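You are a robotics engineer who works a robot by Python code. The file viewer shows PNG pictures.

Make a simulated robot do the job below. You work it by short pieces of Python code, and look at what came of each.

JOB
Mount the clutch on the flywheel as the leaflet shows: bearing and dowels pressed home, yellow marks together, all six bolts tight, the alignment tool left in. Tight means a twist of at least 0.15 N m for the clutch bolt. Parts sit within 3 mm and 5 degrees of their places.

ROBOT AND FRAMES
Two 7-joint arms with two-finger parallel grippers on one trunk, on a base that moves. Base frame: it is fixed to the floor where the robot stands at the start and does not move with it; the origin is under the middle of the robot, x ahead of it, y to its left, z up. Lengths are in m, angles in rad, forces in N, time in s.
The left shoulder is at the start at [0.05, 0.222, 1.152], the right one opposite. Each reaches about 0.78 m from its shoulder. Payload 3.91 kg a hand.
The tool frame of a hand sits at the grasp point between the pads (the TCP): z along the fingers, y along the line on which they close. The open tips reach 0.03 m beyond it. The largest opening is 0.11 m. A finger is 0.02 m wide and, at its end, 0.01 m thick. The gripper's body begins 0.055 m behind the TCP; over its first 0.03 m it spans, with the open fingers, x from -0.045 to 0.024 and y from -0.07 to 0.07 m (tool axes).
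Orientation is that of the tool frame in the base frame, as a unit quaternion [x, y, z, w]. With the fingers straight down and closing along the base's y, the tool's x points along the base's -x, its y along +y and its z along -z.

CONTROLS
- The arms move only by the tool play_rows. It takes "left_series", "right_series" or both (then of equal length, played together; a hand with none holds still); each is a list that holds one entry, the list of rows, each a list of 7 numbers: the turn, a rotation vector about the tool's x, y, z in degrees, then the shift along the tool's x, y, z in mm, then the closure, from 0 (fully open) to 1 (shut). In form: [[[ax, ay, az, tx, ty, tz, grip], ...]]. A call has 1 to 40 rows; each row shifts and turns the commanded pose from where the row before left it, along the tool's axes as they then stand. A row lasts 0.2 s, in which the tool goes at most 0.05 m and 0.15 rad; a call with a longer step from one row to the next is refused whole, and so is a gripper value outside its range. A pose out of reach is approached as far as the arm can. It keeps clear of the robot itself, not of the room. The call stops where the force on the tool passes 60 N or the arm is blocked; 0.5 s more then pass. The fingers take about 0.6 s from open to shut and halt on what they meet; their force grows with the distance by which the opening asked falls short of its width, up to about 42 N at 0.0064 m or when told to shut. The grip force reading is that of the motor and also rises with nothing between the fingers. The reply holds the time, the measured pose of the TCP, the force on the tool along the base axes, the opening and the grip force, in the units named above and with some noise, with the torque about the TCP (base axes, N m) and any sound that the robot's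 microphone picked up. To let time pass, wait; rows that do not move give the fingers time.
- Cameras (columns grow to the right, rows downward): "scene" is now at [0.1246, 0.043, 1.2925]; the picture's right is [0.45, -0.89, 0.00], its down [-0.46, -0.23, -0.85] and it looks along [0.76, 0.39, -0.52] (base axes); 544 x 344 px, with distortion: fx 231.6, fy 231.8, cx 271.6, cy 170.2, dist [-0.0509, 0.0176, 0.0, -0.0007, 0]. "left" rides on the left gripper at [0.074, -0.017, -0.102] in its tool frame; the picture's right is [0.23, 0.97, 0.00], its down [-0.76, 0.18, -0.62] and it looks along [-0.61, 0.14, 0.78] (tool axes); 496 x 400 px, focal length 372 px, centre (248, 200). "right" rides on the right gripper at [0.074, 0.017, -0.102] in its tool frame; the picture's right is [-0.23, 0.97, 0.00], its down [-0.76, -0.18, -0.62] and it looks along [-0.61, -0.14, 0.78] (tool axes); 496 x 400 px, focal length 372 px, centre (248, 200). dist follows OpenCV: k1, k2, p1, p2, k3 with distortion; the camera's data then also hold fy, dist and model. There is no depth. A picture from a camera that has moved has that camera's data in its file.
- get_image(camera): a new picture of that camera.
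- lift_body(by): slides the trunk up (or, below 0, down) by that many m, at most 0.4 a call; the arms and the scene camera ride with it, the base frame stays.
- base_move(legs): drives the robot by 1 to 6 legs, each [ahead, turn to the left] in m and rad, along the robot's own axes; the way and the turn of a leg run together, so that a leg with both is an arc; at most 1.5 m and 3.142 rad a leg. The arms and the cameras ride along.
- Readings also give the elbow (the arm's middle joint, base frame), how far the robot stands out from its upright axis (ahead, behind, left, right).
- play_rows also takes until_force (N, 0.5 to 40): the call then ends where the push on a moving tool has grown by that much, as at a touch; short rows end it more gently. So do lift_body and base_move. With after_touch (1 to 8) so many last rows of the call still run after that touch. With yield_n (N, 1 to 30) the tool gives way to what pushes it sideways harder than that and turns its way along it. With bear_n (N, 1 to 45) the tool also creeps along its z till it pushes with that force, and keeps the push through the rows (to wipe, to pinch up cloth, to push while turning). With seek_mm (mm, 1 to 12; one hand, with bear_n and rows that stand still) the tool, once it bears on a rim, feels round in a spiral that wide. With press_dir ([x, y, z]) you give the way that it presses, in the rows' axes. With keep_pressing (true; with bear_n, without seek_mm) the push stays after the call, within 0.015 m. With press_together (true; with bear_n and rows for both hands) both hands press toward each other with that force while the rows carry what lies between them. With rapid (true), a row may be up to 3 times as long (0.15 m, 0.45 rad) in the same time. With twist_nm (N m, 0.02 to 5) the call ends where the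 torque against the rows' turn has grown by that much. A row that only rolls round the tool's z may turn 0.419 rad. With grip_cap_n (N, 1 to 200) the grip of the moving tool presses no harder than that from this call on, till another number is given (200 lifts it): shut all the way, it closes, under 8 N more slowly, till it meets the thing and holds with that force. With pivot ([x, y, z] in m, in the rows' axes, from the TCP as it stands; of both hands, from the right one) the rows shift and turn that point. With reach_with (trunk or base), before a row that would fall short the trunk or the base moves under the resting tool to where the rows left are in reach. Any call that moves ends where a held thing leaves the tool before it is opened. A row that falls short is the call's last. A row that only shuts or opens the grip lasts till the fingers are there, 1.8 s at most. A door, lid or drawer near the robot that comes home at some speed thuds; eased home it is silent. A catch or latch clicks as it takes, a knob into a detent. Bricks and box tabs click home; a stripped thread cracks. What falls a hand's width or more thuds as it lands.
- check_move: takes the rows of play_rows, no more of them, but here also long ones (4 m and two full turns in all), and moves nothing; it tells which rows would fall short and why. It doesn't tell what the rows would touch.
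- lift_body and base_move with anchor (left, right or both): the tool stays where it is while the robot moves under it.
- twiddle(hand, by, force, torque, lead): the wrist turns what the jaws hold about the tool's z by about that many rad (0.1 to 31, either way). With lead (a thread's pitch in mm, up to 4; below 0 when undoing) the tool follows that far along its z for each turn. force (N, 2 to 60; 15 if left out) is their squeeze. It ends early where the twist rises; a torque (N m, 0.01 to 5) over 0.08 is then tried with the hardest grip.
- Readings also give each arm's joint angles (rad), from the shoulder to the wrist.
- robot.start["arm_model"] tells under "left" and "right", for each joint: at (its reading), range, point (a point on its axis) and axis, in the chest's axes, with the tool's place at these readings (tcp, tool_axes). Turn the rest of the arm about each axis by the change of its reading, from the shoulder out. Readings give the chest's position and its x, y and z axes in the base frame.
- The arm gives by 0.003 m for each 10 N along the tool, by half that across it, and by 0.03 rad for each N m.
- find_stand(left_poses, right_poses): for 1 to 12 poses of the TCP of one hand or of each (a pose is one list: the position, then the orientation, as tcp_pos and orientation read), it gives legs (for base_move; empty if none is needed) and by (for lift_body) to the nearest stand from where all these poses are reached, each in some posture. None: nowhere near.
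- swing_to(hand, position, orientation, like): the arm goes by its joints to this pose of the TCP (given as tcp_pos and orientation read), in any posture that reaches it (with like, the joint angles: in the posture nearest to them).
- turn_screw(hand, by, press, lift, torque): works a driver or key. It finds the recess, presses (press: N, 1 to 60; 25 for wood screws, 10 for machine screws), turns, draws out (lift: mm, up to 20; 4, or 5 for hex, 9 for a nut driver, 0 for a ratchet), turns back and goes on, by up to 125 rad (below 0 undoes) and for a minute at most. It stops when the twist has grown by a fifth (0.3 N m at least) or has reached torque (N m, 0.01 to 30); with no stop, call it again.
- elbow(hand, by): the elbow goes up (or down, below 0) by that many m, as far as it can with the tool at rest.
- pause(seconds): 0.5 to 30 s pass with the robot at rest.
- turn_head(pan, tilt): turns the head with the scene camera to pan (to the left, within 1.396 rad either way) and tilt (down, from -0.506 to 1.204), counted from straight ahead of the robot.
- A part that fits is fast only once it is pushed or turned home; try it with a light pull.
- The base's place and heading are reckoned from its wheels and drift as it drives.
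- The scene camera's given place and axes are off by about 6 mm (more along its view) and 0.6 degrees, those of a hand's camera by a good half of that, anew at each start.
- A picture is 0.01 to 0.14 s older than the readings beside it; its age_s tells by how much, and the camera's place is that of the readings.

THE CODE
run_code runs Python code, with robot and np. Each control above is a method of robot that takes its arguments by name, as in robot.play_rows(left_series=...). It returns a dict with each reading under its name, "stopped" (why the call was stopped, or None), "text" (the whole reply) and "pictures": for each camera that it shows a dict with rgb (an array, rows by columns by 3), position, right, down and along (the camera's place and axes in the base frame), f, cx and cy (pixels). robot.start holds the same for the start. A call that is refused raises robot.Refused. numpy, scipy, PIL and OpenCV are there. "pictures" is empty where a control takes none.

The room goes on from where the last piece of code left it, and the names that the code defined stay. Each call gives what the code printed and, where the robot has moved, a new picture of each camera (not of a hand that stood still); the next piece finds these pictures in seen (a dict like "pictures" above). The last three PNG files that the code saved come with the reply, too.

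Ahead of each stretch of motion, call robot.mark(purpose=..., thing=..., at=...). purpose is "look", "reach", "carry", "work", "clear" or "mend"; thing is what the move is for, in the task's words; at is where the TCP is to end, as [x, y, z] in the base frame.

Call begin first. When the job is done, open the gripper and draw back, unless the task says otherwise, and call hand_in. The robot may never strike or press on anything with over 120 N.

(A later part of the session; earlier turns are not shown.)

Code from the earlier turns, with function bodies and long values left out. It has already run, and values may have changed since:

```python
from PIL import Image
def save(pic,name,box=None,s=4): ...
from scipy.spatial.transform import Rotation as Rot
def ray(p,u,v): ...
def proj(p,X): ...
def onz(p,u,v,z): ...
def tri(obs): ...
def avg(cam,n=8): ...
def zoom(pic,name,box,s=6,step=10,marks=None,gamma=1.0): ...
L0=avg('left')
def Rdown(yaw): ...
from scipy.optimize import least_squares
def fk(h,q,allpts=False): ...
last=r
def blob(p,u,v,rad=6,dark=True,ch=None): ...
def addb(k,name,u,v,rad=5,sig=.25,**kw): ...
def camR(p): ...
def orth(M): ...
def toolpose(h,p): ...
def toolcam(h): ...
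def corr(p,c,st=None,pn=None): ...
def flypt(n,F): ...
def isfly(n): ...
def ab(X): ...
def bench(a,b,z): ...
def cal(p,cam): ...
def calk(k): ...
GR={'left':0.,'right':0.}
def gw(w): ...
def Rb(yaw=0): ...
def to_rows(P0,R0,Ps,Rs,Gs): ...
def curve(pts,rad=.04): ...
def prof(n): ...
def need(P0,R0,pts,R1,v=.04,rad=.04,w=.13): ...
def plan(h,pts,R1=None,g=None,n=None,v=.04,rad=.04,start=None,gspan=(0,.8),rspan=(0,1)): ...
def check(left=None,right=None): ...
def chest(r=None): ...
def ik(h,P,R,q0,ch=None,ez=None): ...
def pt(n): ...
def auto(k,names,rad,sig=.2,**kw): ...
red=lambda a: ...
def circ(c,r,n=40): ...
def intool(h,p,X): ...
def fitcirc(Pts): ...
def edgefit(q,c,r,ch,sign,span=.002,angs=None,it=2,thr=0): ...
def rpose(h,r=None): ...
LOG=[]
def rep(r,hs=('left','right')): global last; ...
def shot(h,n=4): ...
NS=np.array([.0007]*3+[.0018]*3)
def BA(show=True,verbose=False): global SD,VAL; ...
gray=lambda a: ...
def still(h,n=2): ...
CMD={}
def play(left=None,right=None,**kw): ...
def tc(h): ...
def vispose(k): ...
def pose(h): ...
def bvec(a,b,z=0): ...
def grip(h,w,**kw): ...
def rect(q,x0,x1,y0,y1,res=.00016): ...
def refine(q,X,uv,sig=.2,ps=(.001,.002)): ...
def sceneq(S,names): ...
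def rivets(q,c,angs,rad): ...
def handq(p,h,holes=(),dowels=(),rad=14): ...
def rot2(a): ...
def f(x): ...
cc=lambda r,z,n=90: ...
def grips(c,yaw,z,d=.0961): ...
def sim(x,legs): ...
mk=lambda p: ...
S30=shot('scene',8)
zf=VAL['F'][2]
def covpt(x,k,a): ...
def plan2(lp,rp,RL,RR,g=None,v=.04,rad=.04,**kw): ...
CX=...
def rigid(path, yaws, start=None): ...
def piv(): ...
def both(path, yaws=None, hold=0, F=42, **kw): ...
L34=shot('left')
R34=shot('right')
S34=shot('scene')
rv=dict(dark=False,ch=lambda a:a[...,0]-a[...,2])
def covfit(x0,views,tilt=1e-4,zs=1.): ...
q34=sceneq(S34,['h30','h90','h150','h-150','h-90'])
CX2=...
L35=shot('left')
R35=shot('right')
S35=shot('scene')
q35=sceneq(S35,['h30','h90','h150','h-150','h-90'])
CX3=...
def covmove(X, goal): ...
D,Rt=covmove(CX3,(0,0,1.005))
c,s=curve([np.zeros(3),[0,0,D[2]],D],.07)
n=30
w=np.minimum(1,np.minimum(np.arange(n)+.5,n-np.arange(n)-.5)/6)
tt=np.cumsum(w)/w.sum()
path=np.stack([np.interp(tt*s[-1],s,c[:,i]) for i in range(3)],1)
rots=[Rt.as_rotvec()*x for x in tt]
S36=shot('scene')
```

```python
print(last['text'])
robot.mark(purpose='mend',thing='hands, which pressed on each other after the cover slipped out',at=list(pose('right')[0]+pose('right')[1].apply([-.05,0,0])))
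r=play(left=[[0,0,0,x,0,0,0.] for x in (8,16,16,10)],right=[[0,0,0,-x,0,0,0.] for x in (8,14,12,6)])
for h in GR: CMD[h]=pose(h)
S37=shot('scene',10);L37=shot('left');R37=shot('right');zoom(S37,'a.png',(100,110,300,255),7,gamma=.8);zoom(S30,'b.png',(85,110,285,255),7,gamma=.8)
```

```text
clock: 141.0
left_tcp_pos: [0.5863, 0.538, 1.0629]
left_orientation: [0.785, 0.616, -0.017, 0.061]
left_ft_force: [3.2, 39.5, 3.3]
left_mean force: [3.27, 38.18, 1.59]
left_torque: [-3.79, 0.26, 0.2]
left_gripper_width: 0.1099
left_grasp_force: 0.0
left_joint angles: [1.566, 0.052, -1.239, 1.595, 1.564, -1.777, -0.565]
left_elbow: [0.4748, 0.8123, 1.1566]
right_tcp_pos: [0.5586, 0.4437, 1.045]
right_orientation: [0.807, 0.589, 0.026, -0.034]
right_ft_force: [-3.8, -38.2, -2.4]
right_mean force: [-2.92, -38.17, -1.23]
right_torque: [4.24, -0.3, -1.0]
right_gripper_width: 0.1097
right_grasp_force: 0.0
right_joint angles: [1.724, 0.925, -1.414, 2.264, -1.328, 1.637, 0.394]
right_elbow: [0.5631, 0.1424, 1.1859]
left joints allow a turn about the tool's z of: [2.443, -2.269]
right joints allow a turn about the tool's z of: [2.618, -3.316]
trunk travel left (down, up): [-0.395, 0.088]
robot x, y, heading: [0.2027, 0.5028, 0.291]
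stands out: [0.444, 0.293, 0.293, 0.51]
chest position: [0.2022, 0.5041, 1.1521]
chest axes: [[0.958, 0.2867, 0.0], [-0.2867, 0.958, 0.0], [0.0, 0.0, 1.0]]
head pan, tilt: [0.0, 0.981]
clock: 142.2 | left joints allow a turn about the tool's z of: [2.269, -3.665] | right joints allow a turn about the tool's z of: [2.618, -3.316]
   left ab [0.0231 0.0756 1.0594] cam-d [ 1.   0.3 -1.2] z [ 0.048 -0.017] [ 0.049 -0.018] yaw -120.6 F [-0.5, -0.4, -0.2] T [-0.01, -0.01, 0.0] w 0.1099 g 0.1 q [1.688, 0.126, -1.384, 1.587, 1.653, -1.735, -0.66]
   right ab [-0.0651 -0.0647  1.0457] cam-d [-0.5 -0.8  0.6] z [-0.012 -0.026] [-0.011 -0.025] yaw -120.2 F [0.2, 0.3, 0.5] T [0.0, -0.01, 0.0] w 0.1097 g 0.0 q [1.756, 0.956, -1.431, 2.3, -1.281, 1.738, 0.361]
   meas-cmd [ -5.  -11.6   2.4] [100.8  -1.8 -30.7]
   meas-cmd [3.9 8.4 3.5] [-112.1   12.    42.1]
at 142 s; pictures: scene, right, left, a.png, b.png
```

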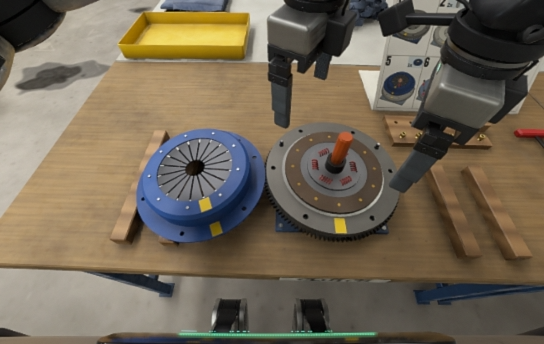

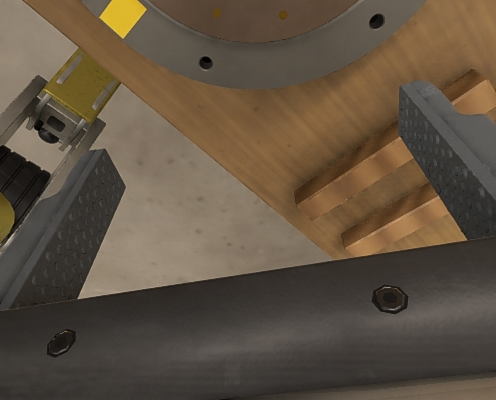

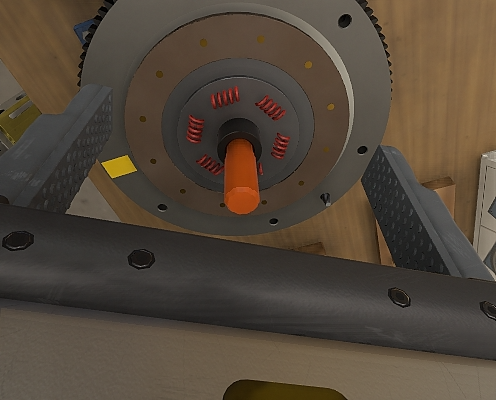

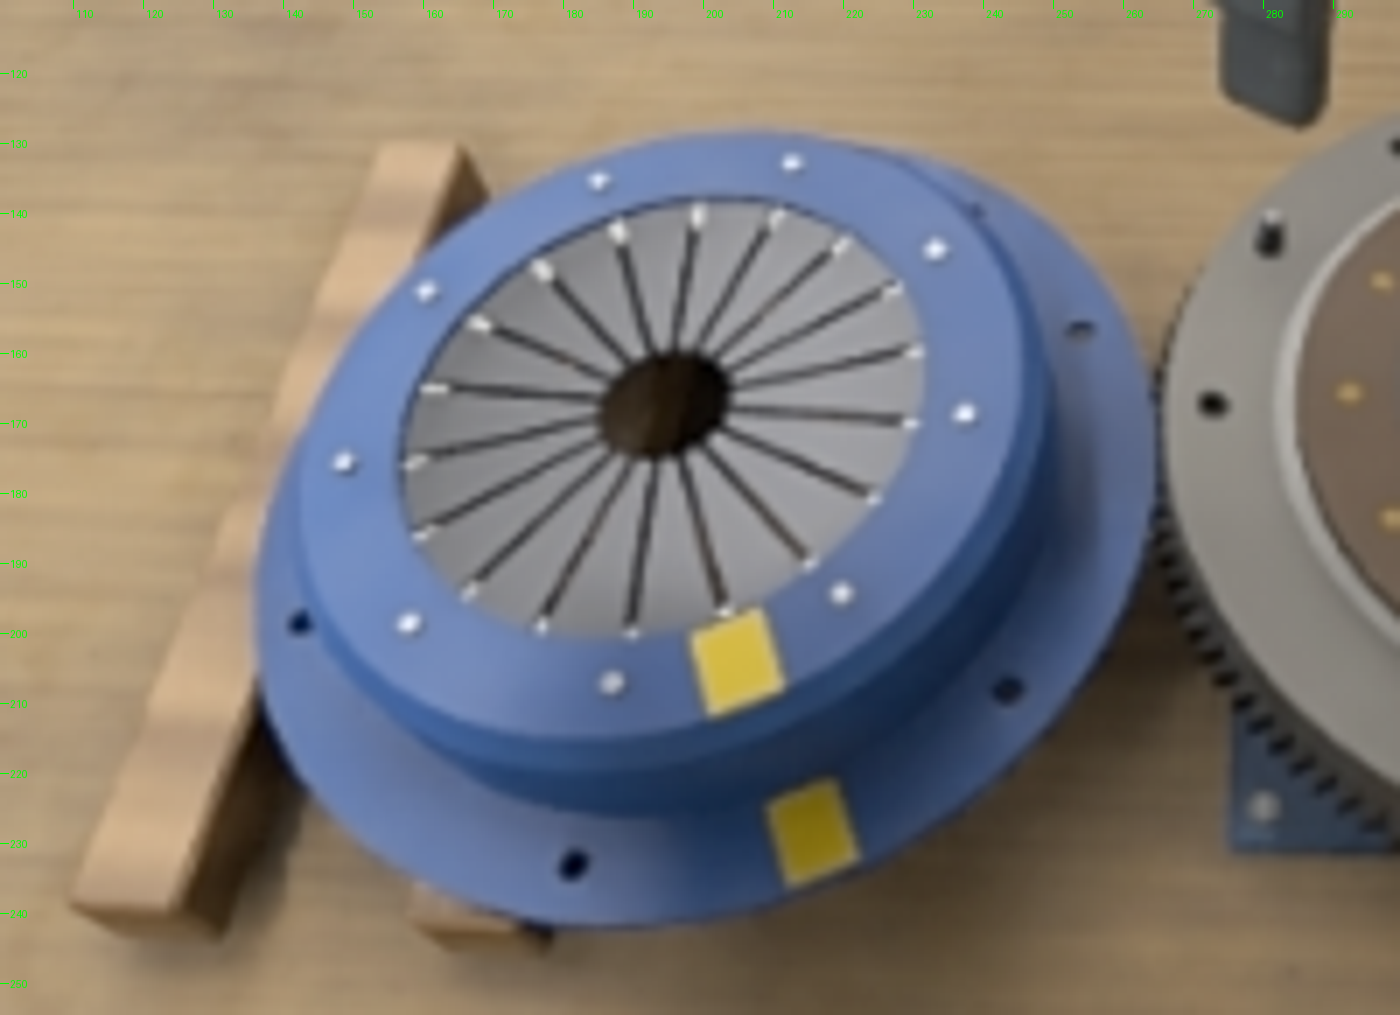

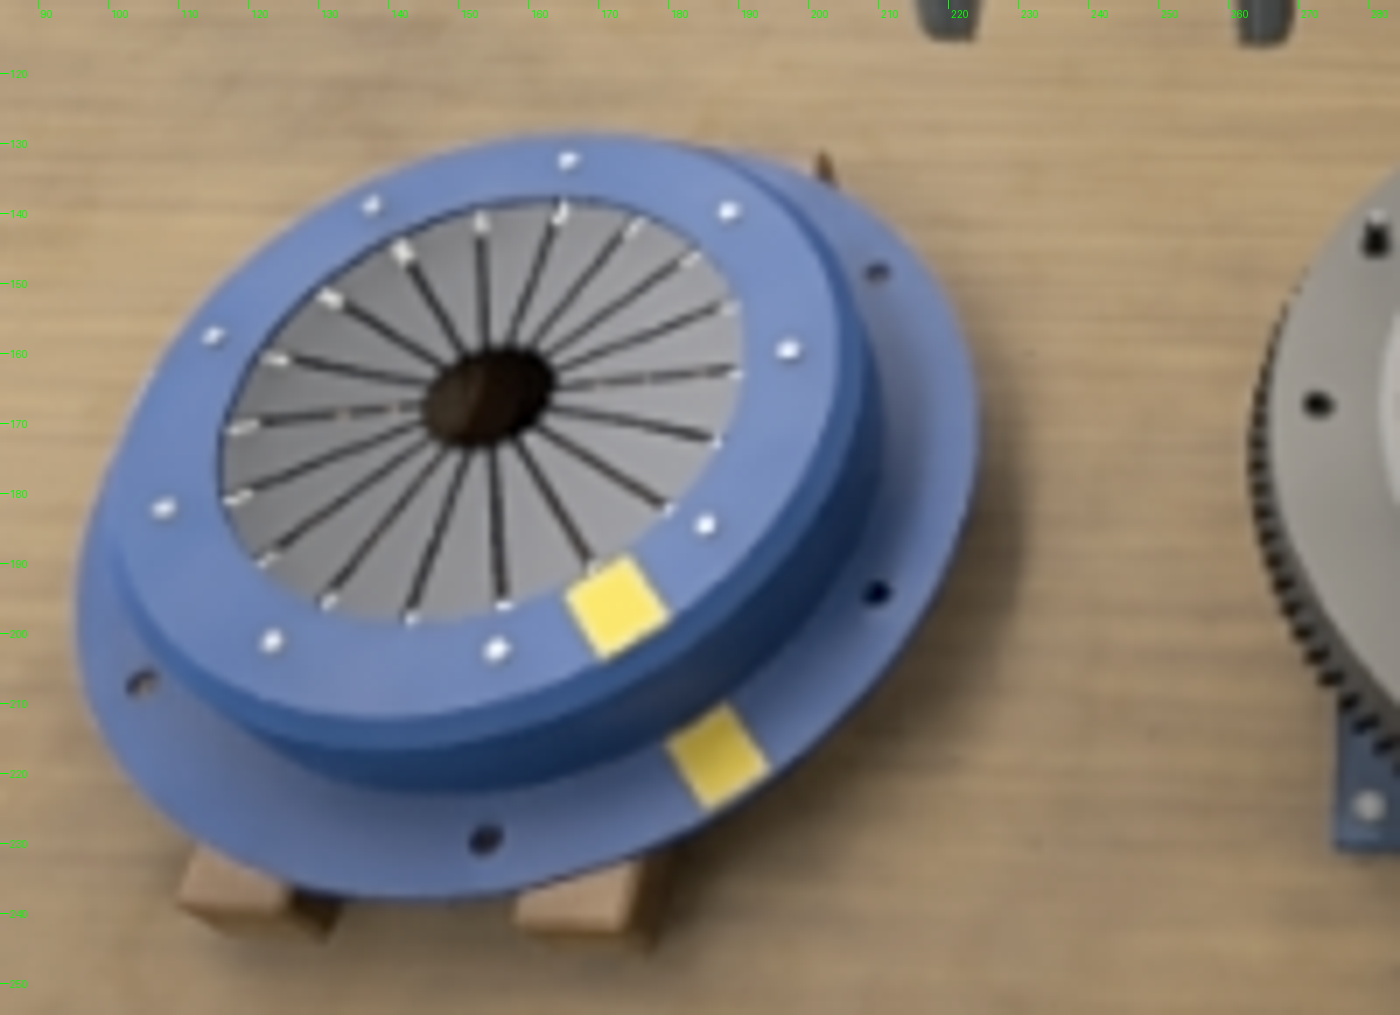

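```python
q37=sceneq(S37,['h30','h90','h150','h-150','h-30'])
ob={-160:(219.7,194.2),-120:(237.4,168.4),-80:(233.2,145),-40:(212.6,132.7),0:(185,135.3),40:(160.5,151),80:(148.6,175.5),120:(158,198.6),160:(187,207)}
s=least_squares(lambda x:np.concatenate([proj(q37,covpt(x,'r',a))-uv for a,uv in ob.items()]),[0,.27,.853,.45,0,0],x_scale=.001);print(s.x)
CX4,qq=covfit(s.x,[(q37,range(-160,161,40),[150,90,-150],4,.2)],tilt=.2)
for uv in [(109,239),(124,239),(154,130),(165,130),(158.5,239.5)]: print(ab(onz(q37,*uv,.849)))
for uv in [(174.5,239.8),(202,131)]: print(ab(onz(calk('S30'),*uv,.849)))
for uv in [(130.5,244),(177.5,245)]: print(ab(onz(q37,*uv,.821)))
print(rivets(q37,bench(0,0,zf+.007),[0,30,60,90,120,150,180,210,240,270,300],4))
q=cal(L37,'left');c,rr,sd,E=edgefit(q,bench(0,0,zf),.133,lambda a:a[...,0]-a[...,2],1,span=.005,angs=np.arange(-170,-30,4));print('flywheel rim',ab(c),rr,sd)
zoom(L35,'a.png',(60,30,440,270),4,gamma=.7);zoom(L0,'b.png',(440,120,496,265),8,gamma=.7)
im=rect(calk('R4'),0,.11,.0,.13,.00012);Image.fromarray(np.clip(im*1.4,0,255).astype(np.uint8)).save('c.png')
```

```text
scene refine [ 0.0893  0.2196 -0.2134  0.6565 -0.458  -0.7751] 0.05239625162439812
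[-0.0154  0.2629  0.8626  0.4301 -0.0657 -0.0065]
cover [-0.0154  0.2632  0.8624] yaw 24.66 tilt [-3.51 -0.31] cost 4.4 []
[-0.144   0.4079  0.849 ]
[-0.1428  0.3804  0.849 ]
[0.1227 0.4083 0.849 ]
[0.1234 0.3812 0.849 ]
[-0.1411  0.3173  0.849 ]
[-0.1409  0.2884  0.849 ]
[0.1223 0.2903 0.849 ]
[-0.1437  0.3825  0.821 ]
[-0.1419  0.2921  0.821 ]
(array([ 0.0003, -0.0015,  0.8873, -0.002 ]), np.float64(0.0631396340410779))
flywheel rim [0.0017 0.001  0.8806] 0.13083888810292807 0.0001833283242641627
at 142 s; pictures: a.png, b.png, c.png
```

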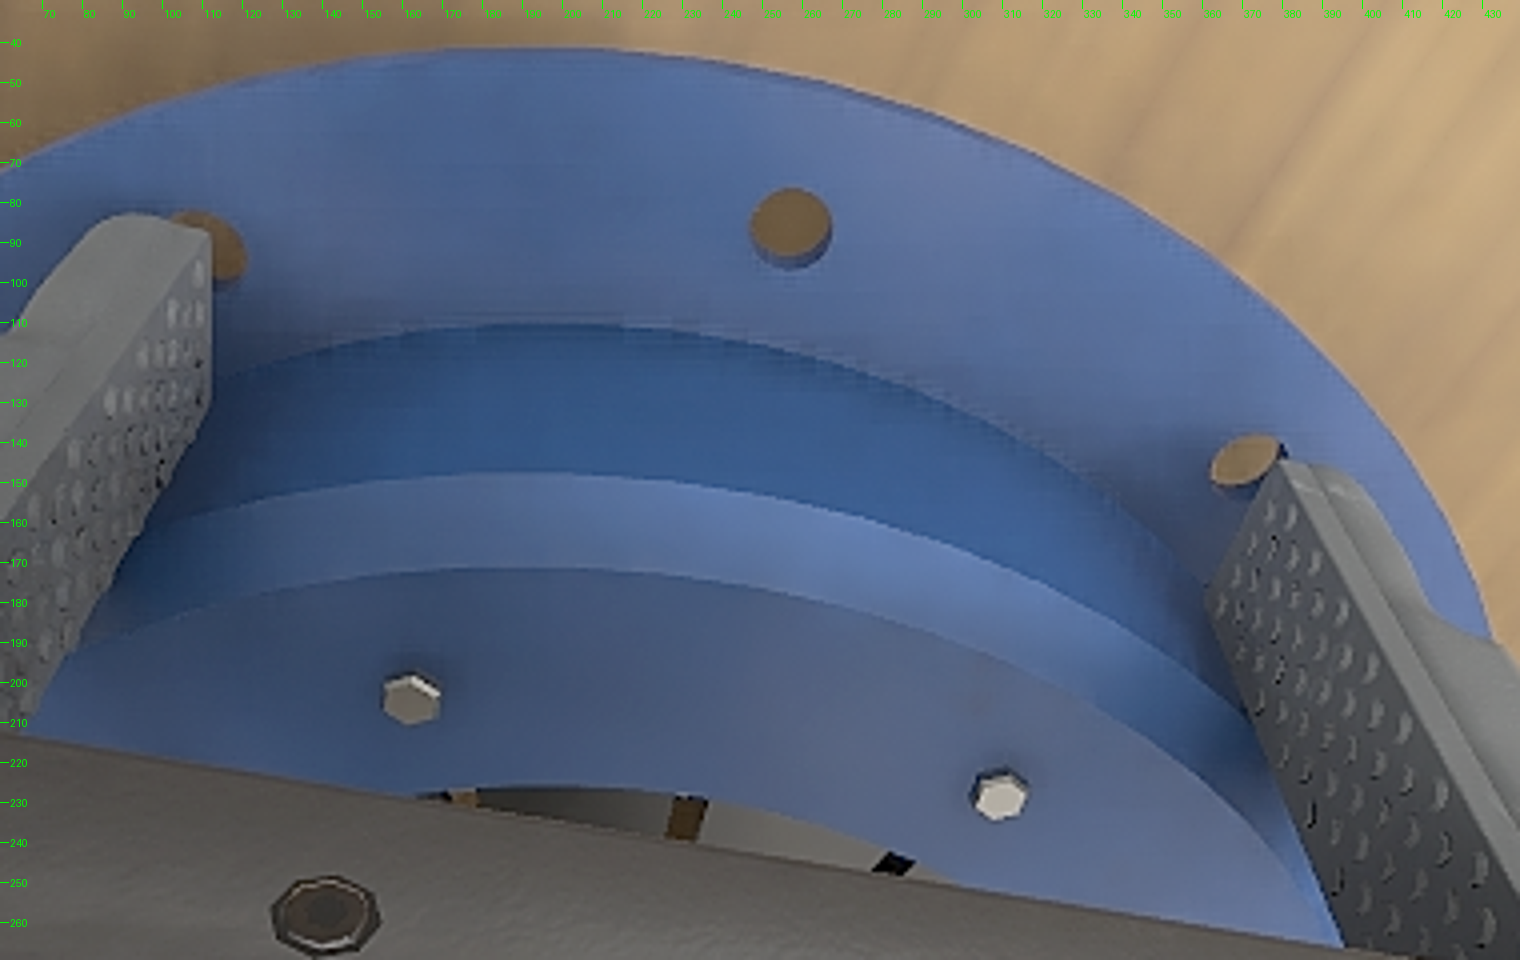

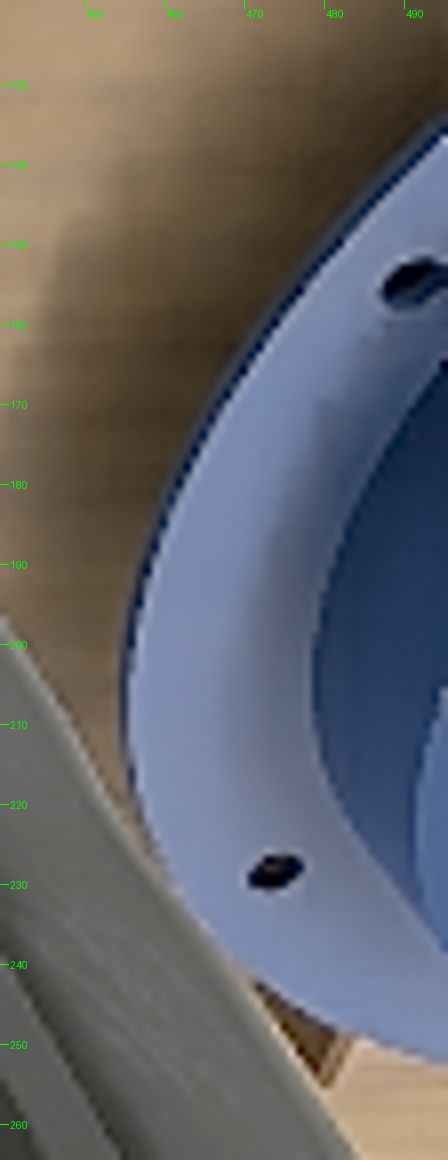

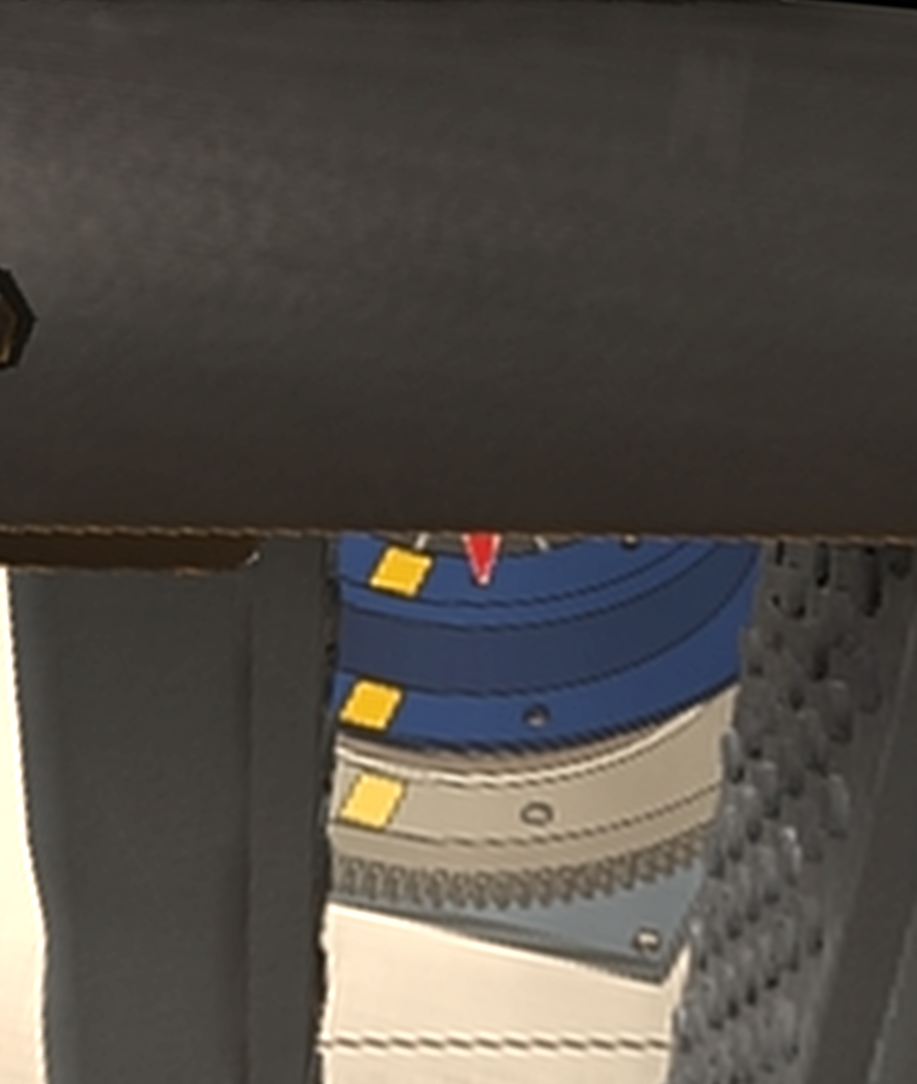

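```python
for i,l in enumerate(LOG[-7:]): print(i,l['clock'])
free,pre,post,now=[next(l for l in LOG if abs(l['clock']-c)<.06) for c in (128.3,134.2,141.0,142.2)]
Mm=(rpose('left',pre)[0]+rpose('right',pre)[0])/2
pv=rpose('right',pre)[1].inv().apply(Mm-rpose('right',pre)[0])
ax=rpose('left',free)[0]-rpose('right',free)[0];ax/=np.linalg.norm(ax)
cm={h:(rpose(h,free)[0]+[0,0,.028]+sg*ax*.014,rpose(h,free)[1]) for h,sg in(('left',-1),('right',1))}
Pv0=cm['right'][0]+cm['right'][1].apply(pv)
for h in GR:
    R0=rpose(h,pre)[1];rows=to_rows(np.zeros(3),R0,list(path),[Rot.from_rotvec(y)*R0 for y in rots],[0]*30)
    P,R=cm[h];o=R.inv().apply(P-Pv0);Pv=Pv0.copy()
    for w in rows: Pv=Pv+R.apply(np.array(w[3:6])/1000);R=R*Rot.from_rotvec(np.radians(w[:3]))
    Pn,Rn=rpose(h,now);Pn=Pn-Rn.apply([.05 if h=='left' else -.04,0,0]);d=ab(Pn)-ab(Pv+R.apply(o))
    print(h,'pred',ab(Pv+R.apply(o)),R.apply([0,0,1]),'seen',ab(Pn),Rn.apply([0,0,1]),'creep',d,np.degrees(np.arctan2(d[1],d[0])))
```

```text
0 126.7
1 128.3
2 130.1
3 132.4
4 134.2
5 141.0
6 142.2
left pred [0.0228 0.0809 1.0673] [ 0.0442 -0.0212 -0.9988] seen [-0.0033  0.0323  1.0608] [ 0.0477 -0.0166 -0.9987] creep [-0.0261 -0.0487 -0.0065] -118.20102622628045
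right pred [-0.0602 -0.0792  1.0397] [-0.0171 -0.0251 -0.9995] seen [-0.0445 -0.0293  1.0439] [-0.0122 -0.0269 -0.9996] creep [0.0157 0.0499 0.0042] 72.54135828360522
at 142 s; pictures: none, as the robot has not moved
```

```python
def clasp(X,phi,d,z,alpha):
    Rc=Rot.from_rotvec(bvec(X[4],X[5]));u=bvec(*rot2(np.radians(phi)));c=bench(*X[:3]);out={}
    for h,sg in(('left',1),('right',-1)):
        out[h]=(c+Rc.apply(sg*d*u+[0,0,z]),Rc*Rot.from_rotvec(alpha*np.cross([0,0,-1],-sg*u))*Rb(phi-180))
    return out
g0=clasp(CX4,102,.105,.088,.04);g1=clasp(CX4,102,.102,.034,.04)
robot.mark(purpose='mend',thing='clutch cover, back onto its battens',at=list(g1['right'][0]))
pp=plan2([np.r_[g0['left'][0][:2],1.055],g0['left'][0]],[np.r_[g0['right'][0][:2],1.05],g0['right'][0]],g0['left'][1],g0['right'][1],0.,rad=.05);check(**pp)
for h in GR:
    P,R=pose(h);m=9
    for w in pp[h]:
        P=P+R.apply(np.array(w[3:6])/1000);R=R*Rot.from_rotvec(np.radians(w[:3]))
        for y in(-.06,.06): m=min(m,np.linalg.norm(P+R.apply([0,y,.03])-bench(0,0,.977)))
    print(h,m)
r=play(**pp);S38=shot('scene');L38=shot('left');R38=shot('right')
q38=sceneq(S38,['h150','h-150','h-90','h-30'])
CX4,qq=covfit(CX4,[(q38,[-160,160,120,80,40,0],[150,90],4,.2),(cal(L38,'left'),[80,40],[90,60],12,1)],tilt=.2)
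```

```text
every row is in reach
left 0.10688435365100535
right 0.04328380327844609
clock: 145.2 | left joints allow a turn about the tool's z of: [2.443, -3.316] | right joints allow a turn about the tool's z of: [3.316, -2.618]
   left ab [-0.0372  0.3728  0.9446] cam-d [ 0.2  0.5 -0.9] z [ 0.038 -0.091] [ 0.038 -0.09 ] yaw -78.3 F [0.8, -0.2, 0.8] T [0.02, 0.0, 0.01] w 0.1099 g 0.1 q [1.314, 1.237, -1.354, 2.208, 1.536, -1.513, -0.44]
   right ab [0.0068 0.1647 0.958 ] cam-d [-0.4 -0.3  0.2] z [-0.001 -0.027] [-0.001 -0.025] yaw -77.9 F [0.0, 0.0, 0.1] T [-0.01, 0.0, 0.02] w 0.1097 g 0.1 q [1.581, 0.117, -1.604, 1.625, -1.555, 1.564, -0.244]
   meas-cmd [0.5 1.7 0.8] [ 2.8  0.9 -5.8]
   meas-cmd [ 0.8 -1.4  1.3] [-4.3  3.8  1.4]
scene refine [ 0.2601  0.2205  0.0293  0.3024 -0.033  -0.1446] 0.04832037839022906
cover [-0.015   0.2635  0.8616] yaw 24.66 tilt [-3.46 -0.32] cost 7.0 []
at 145 s; pictures: scene, right, left
```

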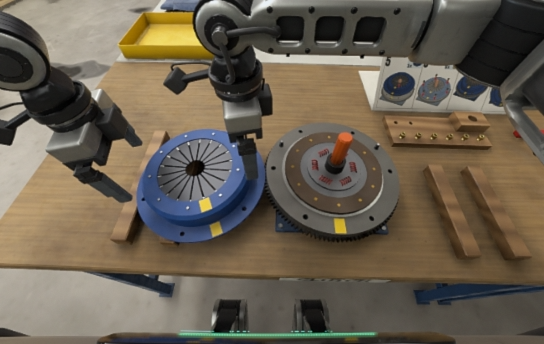

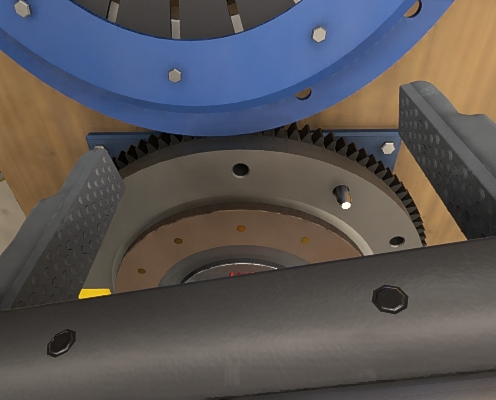

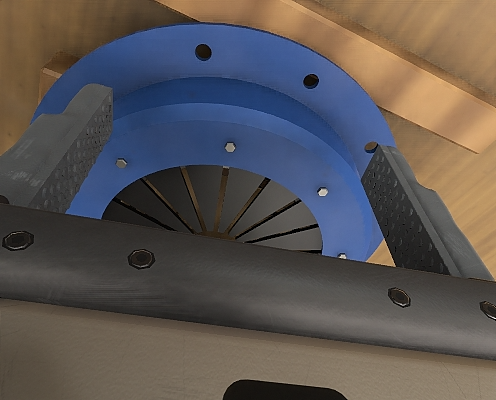

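```python
g1=clasp(CX4,102,.1015,.034,.04);gm=clasp(CX4,102,.105,.046,.04)
r=play(**plan2([gm['left'][0],g1['left'][0]],[gm['right'][0],g1['right'][0]],g1['left'][1],g1['right'][1],v=.014))
def slerp(a,b,x): return Rot.from_rotvec((b*a.inv()).as_rotvec()*x)*a
CR={h:slerp(pose(h)[1],g1[h][1],.5) for h in GR}
def piv():
    (Pl,_),(Pr,Rr)=pose('left'),pose('right');d=(Pl-Pr)/2;d*=1-SQ/np.linalg.norm(d);return [float(x) for x in CR['right'].inv().apply(d)]
SQ=0
def both(path,rots=None,hold=0,F=45,**kw):
    global SQ
    rots=rots if rots is not None else [np.zeros(3)]*len(path);out={};pv=piv()
    for h in GR:
        Rs=[Rot.from_rotvec(y)*CR[h] for y in rots]
        out[h]=to_rows(np.zeros(3),CR[h],[np.array(p,float) for p in path],Rs,[GR[h]]*len(Rs))+still(h,hold);CR[h]=Rs[-1]
    r=play(**out,press_together=True,bear_n=F,pivot=pv,**kw);SQ=.0003*F;print('span',np.linalg.norm(pose('left')[0]-pose('right')[0]));return r
r=both([np.zeros(3)]*8)
L39=shot('left');R39=shot('right')
r=both([[0,0,.021*x] for x in prof(8)],hold=3)
L40=shot('left');R40=shot('right');S40=shot('scene')
q40=sceneq(S40,['h150','h-150','h-90','h-30'])
CX5,qq=covfit(CX4+[.002,0,.009,0,0,.01],[(q40,[-160,160,120,80,40,0],[150],4,.2),(cal(L40,'left'),[80,40],[90,60],14,1)],tilt=.2)
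for h,a,b,an in [('left',L39,L40,80),('right',R39,R40,-120),('right',R39,R40,-80)]:
    uv=proj(cal(b,h),covpt(CX5,'r',an));print(np.round(blob(a,*uv,22,**rv)[0],1),np.round(blob(b,*uv,22,**rv)[0],1))
```

```text
clock: 146.9 | left joints allow a turn about the tool's z of: [2.618, -3.316] | right joints allow a turn about the tool's z of: [3.316, -2.618]
   left ab [-0.0378  0.3651  0.8901] cam-d [ 0.4 -0.3 -0.8] z [ 0.038 -0.09 ] [ 0.038 -0.09 ] yaw -77.7 F [0.6, -0.6, -0.8] T [-0.01, -0.01, 0.0] w 0.1099 g 0.1 q [1.248, 1.197, -1.48, 2.178, 1.4, -1.379, -0.408]
   right ab [0.0052 0.1663 0.9004] cam-d [-0.4 -0.3 -0.5] z [ 0.004 -0.017] [ 0.004 -0.018] yaw -78.1 F [-0.4, -0.2, 0.8] T [-0.01, -0.03, 0.01] w 0.1097 g 0.1 q [1.491, 0.106, -1.684, 1.609, -1.656, 1.47, -0.237]
   meas-cmd [-1.   2.2  1.4] [ 5.4  2.  -1.7]
   meas-cmd [-0.1 -1.8 -0.1] [-0.2  2.4  0.3]
clock: 148.7 | left_mean force: [-16.6, 28.37, 1.91] | right_mean force: [10.48, -31.2, 6.59] | left joints allow a turn about the tool's z of: [2.618, -3.316] | right joints allow a turn about the tool's z of: [3.316, -2.793]
   left ab [-0.0363  0.3605  0.8909] cam-d [ 0.7 -0.5 -0.8] z [ 0.019 -0.059] [ 0.02  -0.059] yaw -78.0 F [-22.5, 40.2, 1.7] T [0.21, 0.06, -0.5] w 0.1099 g 0.4 q [1.255, 1.157, -1.478, 2.169, 1.388, -1.426, -0.38]
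   right ab [0.0049 0.1697 0.9011] cam-d [-0.8  0.2 -0.1] z [ 0.023 -0.06 ] [ 0.023 -0.059] yaw -77.9 F [14.6, -42.6, 8.5] T [-0.41, -0.13, 0.41] w 0.11 g 1.9 q [1.494, 0.063, -1.693, 1.566, -1.653, 1.508, -0.237]
span 0.19545821554927034
clock: 151.1 | left_mean force: [-19.26, 40.64, -18.24] | right_mean force: [19.31, -40.39, -13.99] | left joints allow a turn about the tool's z of: [2.618, -3.316] | right joints allow a turn about the tool's z of: [3.142, -2.793]
   left ab [-0.0335  0.3604  0.9016] cam-d [ 0.7 -0.1 -0.6] z [ 0.004 -0.055] [ 0.005 -0.053] yaw -77.5 F [-19.2, 40.8, -17.9] T [0.39, 0.25, -0.4] w 0.11 g 0.6 q [1.279, 1.152, -1.459, 2.176, 1.421, -1.47, -0.365]
   right ab [0.0079 0.1722 0.9097] cam-d [-0.1  0.2  0.1] z [ 0.021 -0.063] [ 0.02  -0.064] yaw -77.5 F [19.2, -40.7, -13.7] T [-0.29, -0.19, 0.69] w 0.1101 g 1.4 q [1.513, 0.066, -1.677, 1.571, -1.635, 1.525, -0.246]
span 0.19284024825775228
scene refine [ 0.0622  0.3698 -0.021   0.1557 -0.318  -0.1085] 0.10021208268539593
cover [-0.0132  0.264   0.8717] yaw 25.13 tilt [-3.22  0.67] cost 10.3 []
[230.2 206.4] [230.3 206.1]
[151.4 170.9] [152.8 170.6]
[352.  121.9] [352.1 120.4]
at 151 s; pictures: scene, right, left
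```

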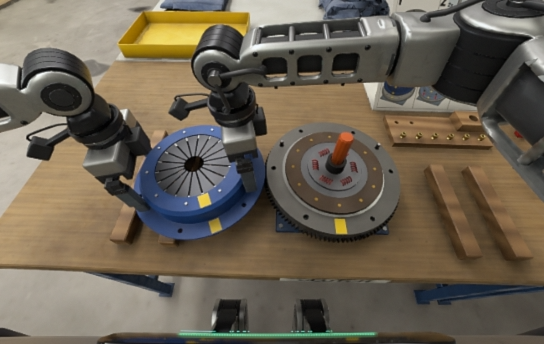

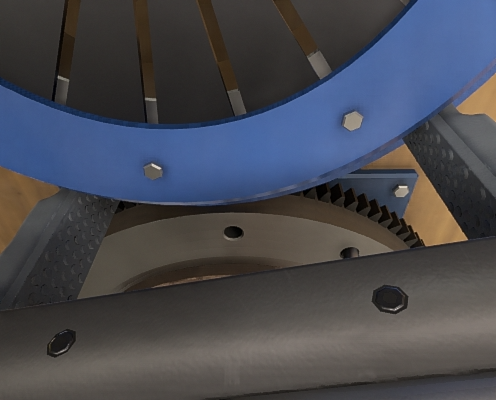

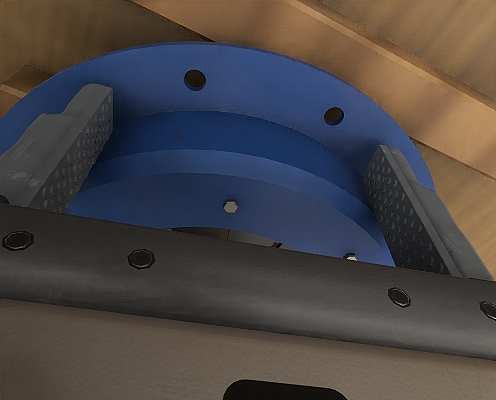

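```python
def ease(n,k=5):
    w=np.minimum(1,np.minimum(np.arange(n)+.5,n-np.arange(n)-.5)/k);return np.cumsum(w)/w.sum()
D,Rt=covmove(CX5,(-.01,.345,.861));tt=ease(18)
r=both([D*x for x in tt],[Rt.as_rotvec()*x for x in tt],hold=2)
L41=shot('left');R41=shot('right');S41=shot('scene')
q41=sceneq(S41,['h150','h-150','h-90','h-30','h30','h90'])
CX6,qq=covfit(np.array([-.01,.345,.861,0,0,0]),[(q41,[-160,160,120,80,40,0],[150],4,.2),(cal(L41,'left'),[80],[90,60],14,1)],tilt=.2)
for h,a,b,uv in [('left',L40,L41,(230,206)),('left',L40,L41,(195,79)),('left',L40,L41,(334,115)),('right',R40,R41,(153,171)),('right',R40,R41,(352,120))]:
    print(np.round(blob(a,*uv,22,**rv)[0],1),np.round(blob(b,*uv,22,**rv)[0],1))
```

```text
clock: 155.3 | left_mean force: [-0.13, 45.22, -17.92] | right_mean force: [0.23, -45.03, -14.46] | left joints allow a turn about the tool's z of: [1.92, -4.014] | right joints allow a turn about the tool's z of: [2.967, -3.316]
   left ab [0.007  0.4424 0.8964] cam-d [ 0.1 -0.3 -0.4] z [0.001 0.005] [0.002 0.005] yaw -101.9 F [-1.2, 46.6, -17.7] T [0.73, 0.18, -0.25] w 0.11 g 0.0 q [1.278, 1.229, -1.443, 1.955, 1.415, -1.47, -1.08]
   right ab [-0.0326  0.252   0.8934] cam-d [-0.5 -0.2  0.3] z [ 0.02  -0.011] [ 0.019 -0.011] yaw -102.1 F [0.5, -46.0, -14.7] T [-0.32, -0.11, 0.49] w 0.1101 g 1.3 q [1.459, -0.173, -1.686, 1.436, -1.684, 1.477, 0.293]
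span 0.1945343911681763
scene refine [ 0.4567  0.2593 -0.2508  0.3468 -0.1063 -0.4774] 0.05309121226050191
cover [-0.0119  0.3449  0.8679] yaw 0.61 tilt [ 0.73 -2.93] cost 332.6 [((0, 'r', 120), array([-6.5, -7.2])), ((0, 'r', 80), array([24.6, 51. ])), ((0, 'r', 40), array([-16.5,  34.5])), ((0, 'h', 150), array([ 4. , -3.1])), ((1, 'r', 80), array([-7.2,  0.5]))]
[230.3 206.1] [230.5 205.3]
[195.   78.2] [195.   77.5]
[332.8 114.3] [332.6 113.4]
[152.8 170.5] [154.7 169.2]
[352.1 120.4] [352.5 117.8]
at 155 s; pictures: scene, right, left
```

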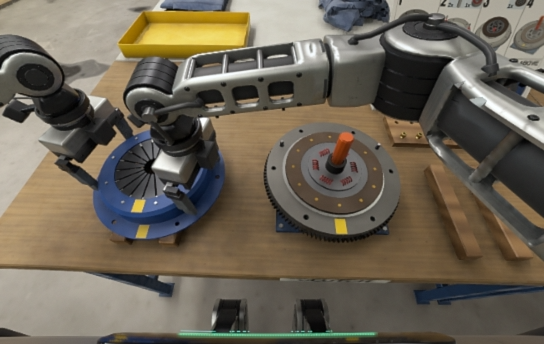

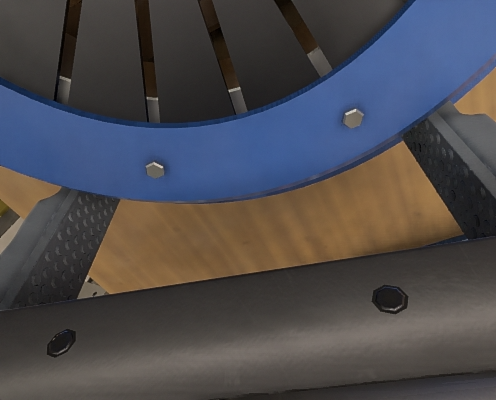

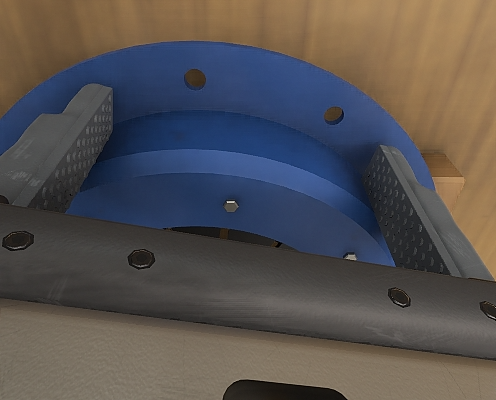

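```python
FE=[['left',(230.5,205.3)],['left',(195,77.5)],['left',(332.6,113.4)],['right',(154.7,169.2)],['right',(352.5,117.8)]]
def slip():
    global PL,PR
    PL,PR=shot('left',2),shot('right',2);d=[]
    for f_ in FE:
        p=PL if f_[0]=='left' else PR;uv=blob(p,*f_[1],22,**rv)[0];d.append(np.array(uv)-f_[1]);f_[1]=uv
    d=np.array(d);print('   slip px',d.round(1).tolist());return -d[:,1].mean()
for F in (38,32,27):
    r=both([np.zeros(3)]*6,F=F);s_=slip()
    if s_>1.2: break
```

```text
clock: 156.8 | left_mean force: [-1.0, 39.21, -17.42] | right_mean force: [0.68, -39.13, -14.53] | left joints allow a turn about the tool's z of: [1.92, -4.014] | right joints allow a turn about the tool's z of: [2.967, -3.316]
   left ab [0.0075 0.4429 0.8971] cam-d [ 0.6 -0.1 -0.2] z [ 0.004 -0.001] [ 0.003 -0.   ] yaw -102.1 F [-1.3, 38.2, -17.5] T [0.78, 0.07, -0.26] w 0.11 g 0.0 q [1.278, 1.229, -1.443, 1.953, 1.421, -1.464, -1.089]
   right ab [-0.0338  0.252   0.8945] cam-d [-0.1 -0.7  0.9] z [ 0.018 -0.016] [ 0.017 -0.016] yaw -102.4 F [1.2, -37.4, -14.9] T [-0.41, -0.09, 0.44] w 0.1101 g 1.9 q [1.461, -0.173, -1.684, 1.438, -1.681, 1.482, 0.3]
span 0.19532995458632976
   slip px [[0.3, -0.6], [-0.0, -0.2], [-0.4, -0.5], [-0.0, -0.2], [-0.1, -0.4]]
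clock: 158.4 | left_mean force: [-0.61, 32.03, -15.67] | right_mean force: [0.41, -32.44, -15.04] | left joints allow a turn about the tool's z of: [1.92, -4.014] | right joints allow a turn about the tool's z of: [2.967, -3.316]
   left ab [0.0071 0.4421 0.8983] cam-d [-0.3  0.   0.3] z [ 0.006 -0.001] [ 0.005 -0.001] yaw -102.0 F [-0.8, 31.7, -14.2] T [0.88, 0.06, -0.06] w 0.11 g 0.3 q [1.278, 1.232, -1.44, 1.955, 1.422, -1.464, -1.087]
   right ab [-0.0344  0.252   0.8952] cam-d [-0.3 -0.2  0.4] z [ 0.015 -0.014] [ 0.015 -0.013] yaw -103.0 F [-0.7, -32.1, -13.7] T [-0.55, -0.07, 0.24] w 0.11 g 2.1 q [1.461, -0.173, -1.682, 1.438, -1.677, 1.482, 0.307]
span 0.1946846778760703
   slip px [[-1.8, 16.2], [1.8, -7.4], [-3.5, -8.4], [8.5, -14.1], [-2.6, -13.9]]
at 158 s; pictures: scene
```

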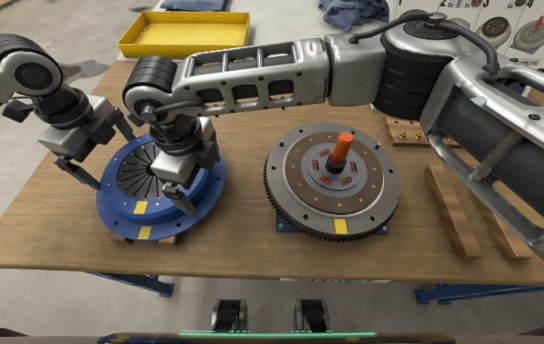

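```python
r=both([[0,0,-.008*x] for x in prof(5)],F=3)
S42=shot('scene');L42=shot('left');R42=shot('right');q42=sceneq(S42,['h150','h-150','h-90','h-30','h30','h90'])
CX7,qq=covfit(np.array([-.013,.346,.853,0,0,0]),[(q42,[-160,160,120,80],[150],4,.2),(cal(L42,'left'),[80],[90,60],16,1),(cal(R42,'right'),[-120,-80],[],20,1)],zs=.0005)
AL=np.radians(27);zs_=-.0035+.0138
ga,gb,gc=[clasp(CX7,78,d,z,AL) for d,z in((.151,.046),(.151,zs_),(.1425,zs_))]
robot.mark(purpose='reach',thing='clutch cover, under its flange',at=list(gc['right'][0]))
pp=plan2([g[ 'left'][0] for g in(ga,gb,gc)],[g['right'][0] for g in(ga,gb,gc)],ga['left'][1],ga['right'][1],v=.009,rad=.01,rspan=(.08,.5));check(**pp)
zoom(S42,'a.png',(70,100,240,255),6,marks=proj(q42,circ(bench(*CX7[:3]),.13,60)))
```

```text
clock: 159.9 | left joints allow a turn about the tool's z of: [1.745, -4.014] | right joints allow a turn about the tool's z of: [2.967, -3.316]
   left ab [0.0087 0.4423 0.8974] cam-d [-0.1 -0.3 -1. ] z [ 0.018 -0.039] [ 0.017 -0.039] yaw -102.8 F [-1.4, 6.3, 3.2] T [0.14, 0.06, -0.08] w 0.1099 g 0.5 q [1.269, 1.239, -1.429, 1.934, 1.457, -1.44, -1.133]
   right ab [-0.0352  0.2504  0.8977] cam-d [-0.7 -0.6 -0.3] z [0.018 0.033] [0.016 0.032] yaw -103.3 F [0.7, -0.7, 0.9] T [-0.01, -0.04, -0.08] w 0.1097 g 1.0 q [1.459, -0.14, -1.679, 1.489, -1.702, 1.447, 0.337]
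span 0.1969199736978534
scene refine [ 0.2953  0.0868 -0.2352  0.26   -0.3108 -0.2692] 0.04938468478327318
cover [-0.0116  0.3468  0.8519] yaw 0.76 tilt [ 0. -0.] cost 15.5 []
every row is in reach
at 160 s; pictures: scene, a.png
```

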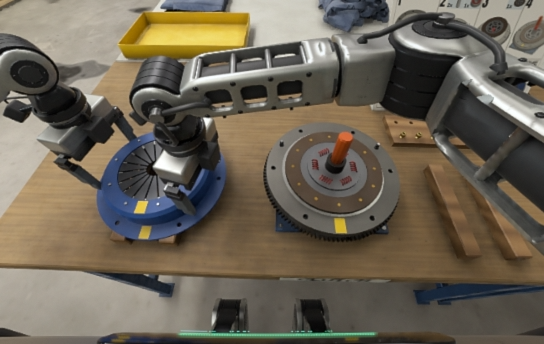

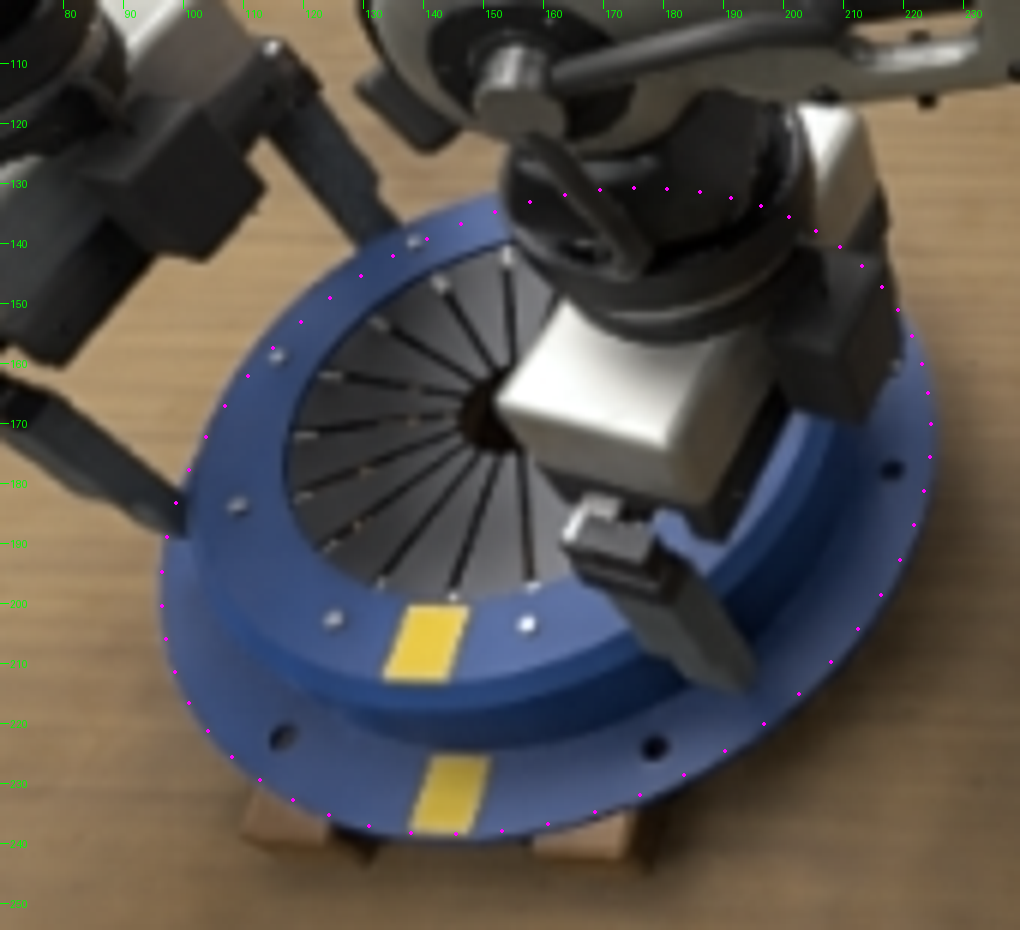

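```python
r=play(**plan2([ga['left'][0]],[ga['right'][0]],ga['left'][1],ga['right'][1],v=.011,rspan=(.1,1)))
r=play(**plan2([g['left'][0] for g in(gb,gc)],[g['right'][0] for g in(gb,gc)],ga['left'][1],ga['right'][1],v=.009,rad=.008))
CR={h:slerp(pose(h)[1],gc[h][1],.5) for h in GR};SQ=0
S43=shot('scene');L43=shot('left');R43=shot('right')
def engage(X,poses=None):
    # per finger: how far its inner edge reaches past the flange's underside (mm), and its gap to the rim
    Rc=Rot.from_rotvec(bvec(X[4],X[5]));c=bench(*X[:3])
    for h in GR:
        P,R=poses[h] if poses else pose(h);x=-.0105 if h=='left' else .0105;o=[]
        for y in(-.055,.055):
            a=Rc.inv().apply(P+R.apply([x,y,.03])-c);e=Rc.inv().apply(R.apply([0,0,1]));s=(a[2]+.0035)/e[2];o+=[s*1000,(np.hypot(*(a-s*e)[:2])-.13)*1000]
        print('  ',h,'s,gap',np.round(o,1))
engage(CX7)
zoom(S43,'a.png',(30,90,300,260),5);save(L43,'b.png',None,2);save(R43,'c.png',None,2)
```

```text
clock: 162.1 | left joints allow a turn about the tool's z of: [1.222, -4.712] | right joints allow a turn about the tool's z of: [3.316, -5.061]
   left ab [0.0198 0.4912 0.8962] cam-d [ 0.1  0.4 -0.7] z [ 0.023 -0.463] [ 0.023 -0.464] yaw -99.9 F [0.9, 0.5, 0.3] T [0.0, -0.02, -0.03] w 0.1099 g 0.1 q [1.171, 1.279, -1.353, 1.515, 1.955, -1.424, -1.663]
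   right ab [-0.0431  0.1998  0.8988] cam-d [-0.8  0.4  0.4] z [-0.025  0.458] [-0.025  0.458] yaw -100.0 F [0.4, -0.2, 0.0] T [-0.03, -0.01, 0.0] w 0.1094 g 0.1 q [1.351, 0.302, -1.658, 1.981, -2.007, 1.075, 0.419]
   meas-cmd [-0.  -3.2 -1.8] [-10.9  -1.3  -2.4]
   meas-cmd [-0.1  0.7  0.9] [ 5.2  3.3 -2.3]
clock: 163.9 | left joints allow a turn about the tool's z of: [1.222, -4.712] | right joints allow a turn about the tool's z of: [3.316, -5.061]
   left ab [0.0181 0.4888 0.8623] cam-d [-0.2 -0.4 -0.5] z [ 0.021 -0.454] [ 0.02  -0.454] yaw -100.0 F [0.2, 0.6, -0.7] T [-0.03, -0.02, 0.0] w 0.1099 g 0.2 q [1.107, 1.253, -1.37, 1.496, 1.93, -1.351, -1.686]
   right ab [-0.0435  0.208   0.862 ] cam-d [ 1.  -0.1 -1. ] z [-0.024  0.452] [-0.023  0.452] yaw -99.6 F [-0.6, 0.7, -0.4] T [0.02, -0.01, 0.04] w 0.1094 g 0.0 q [1.281, 0.265, -1.709, 1.913, -2.091, 1.031, 0.407]
   meas-cmd [-0.  -1.  -1.6] [-11.5  -0.4  -4.4]
   meas-cmd [-2.4  1.6  0.7] [3.8 2.  2.7]
   left s,gap [9.  7.9 9.1 7.4]
   right s,gap [9.6 6.7 9.4 4.1]
at 164 s; pictures: scene, right, left, a.png, b.png, c.png
```

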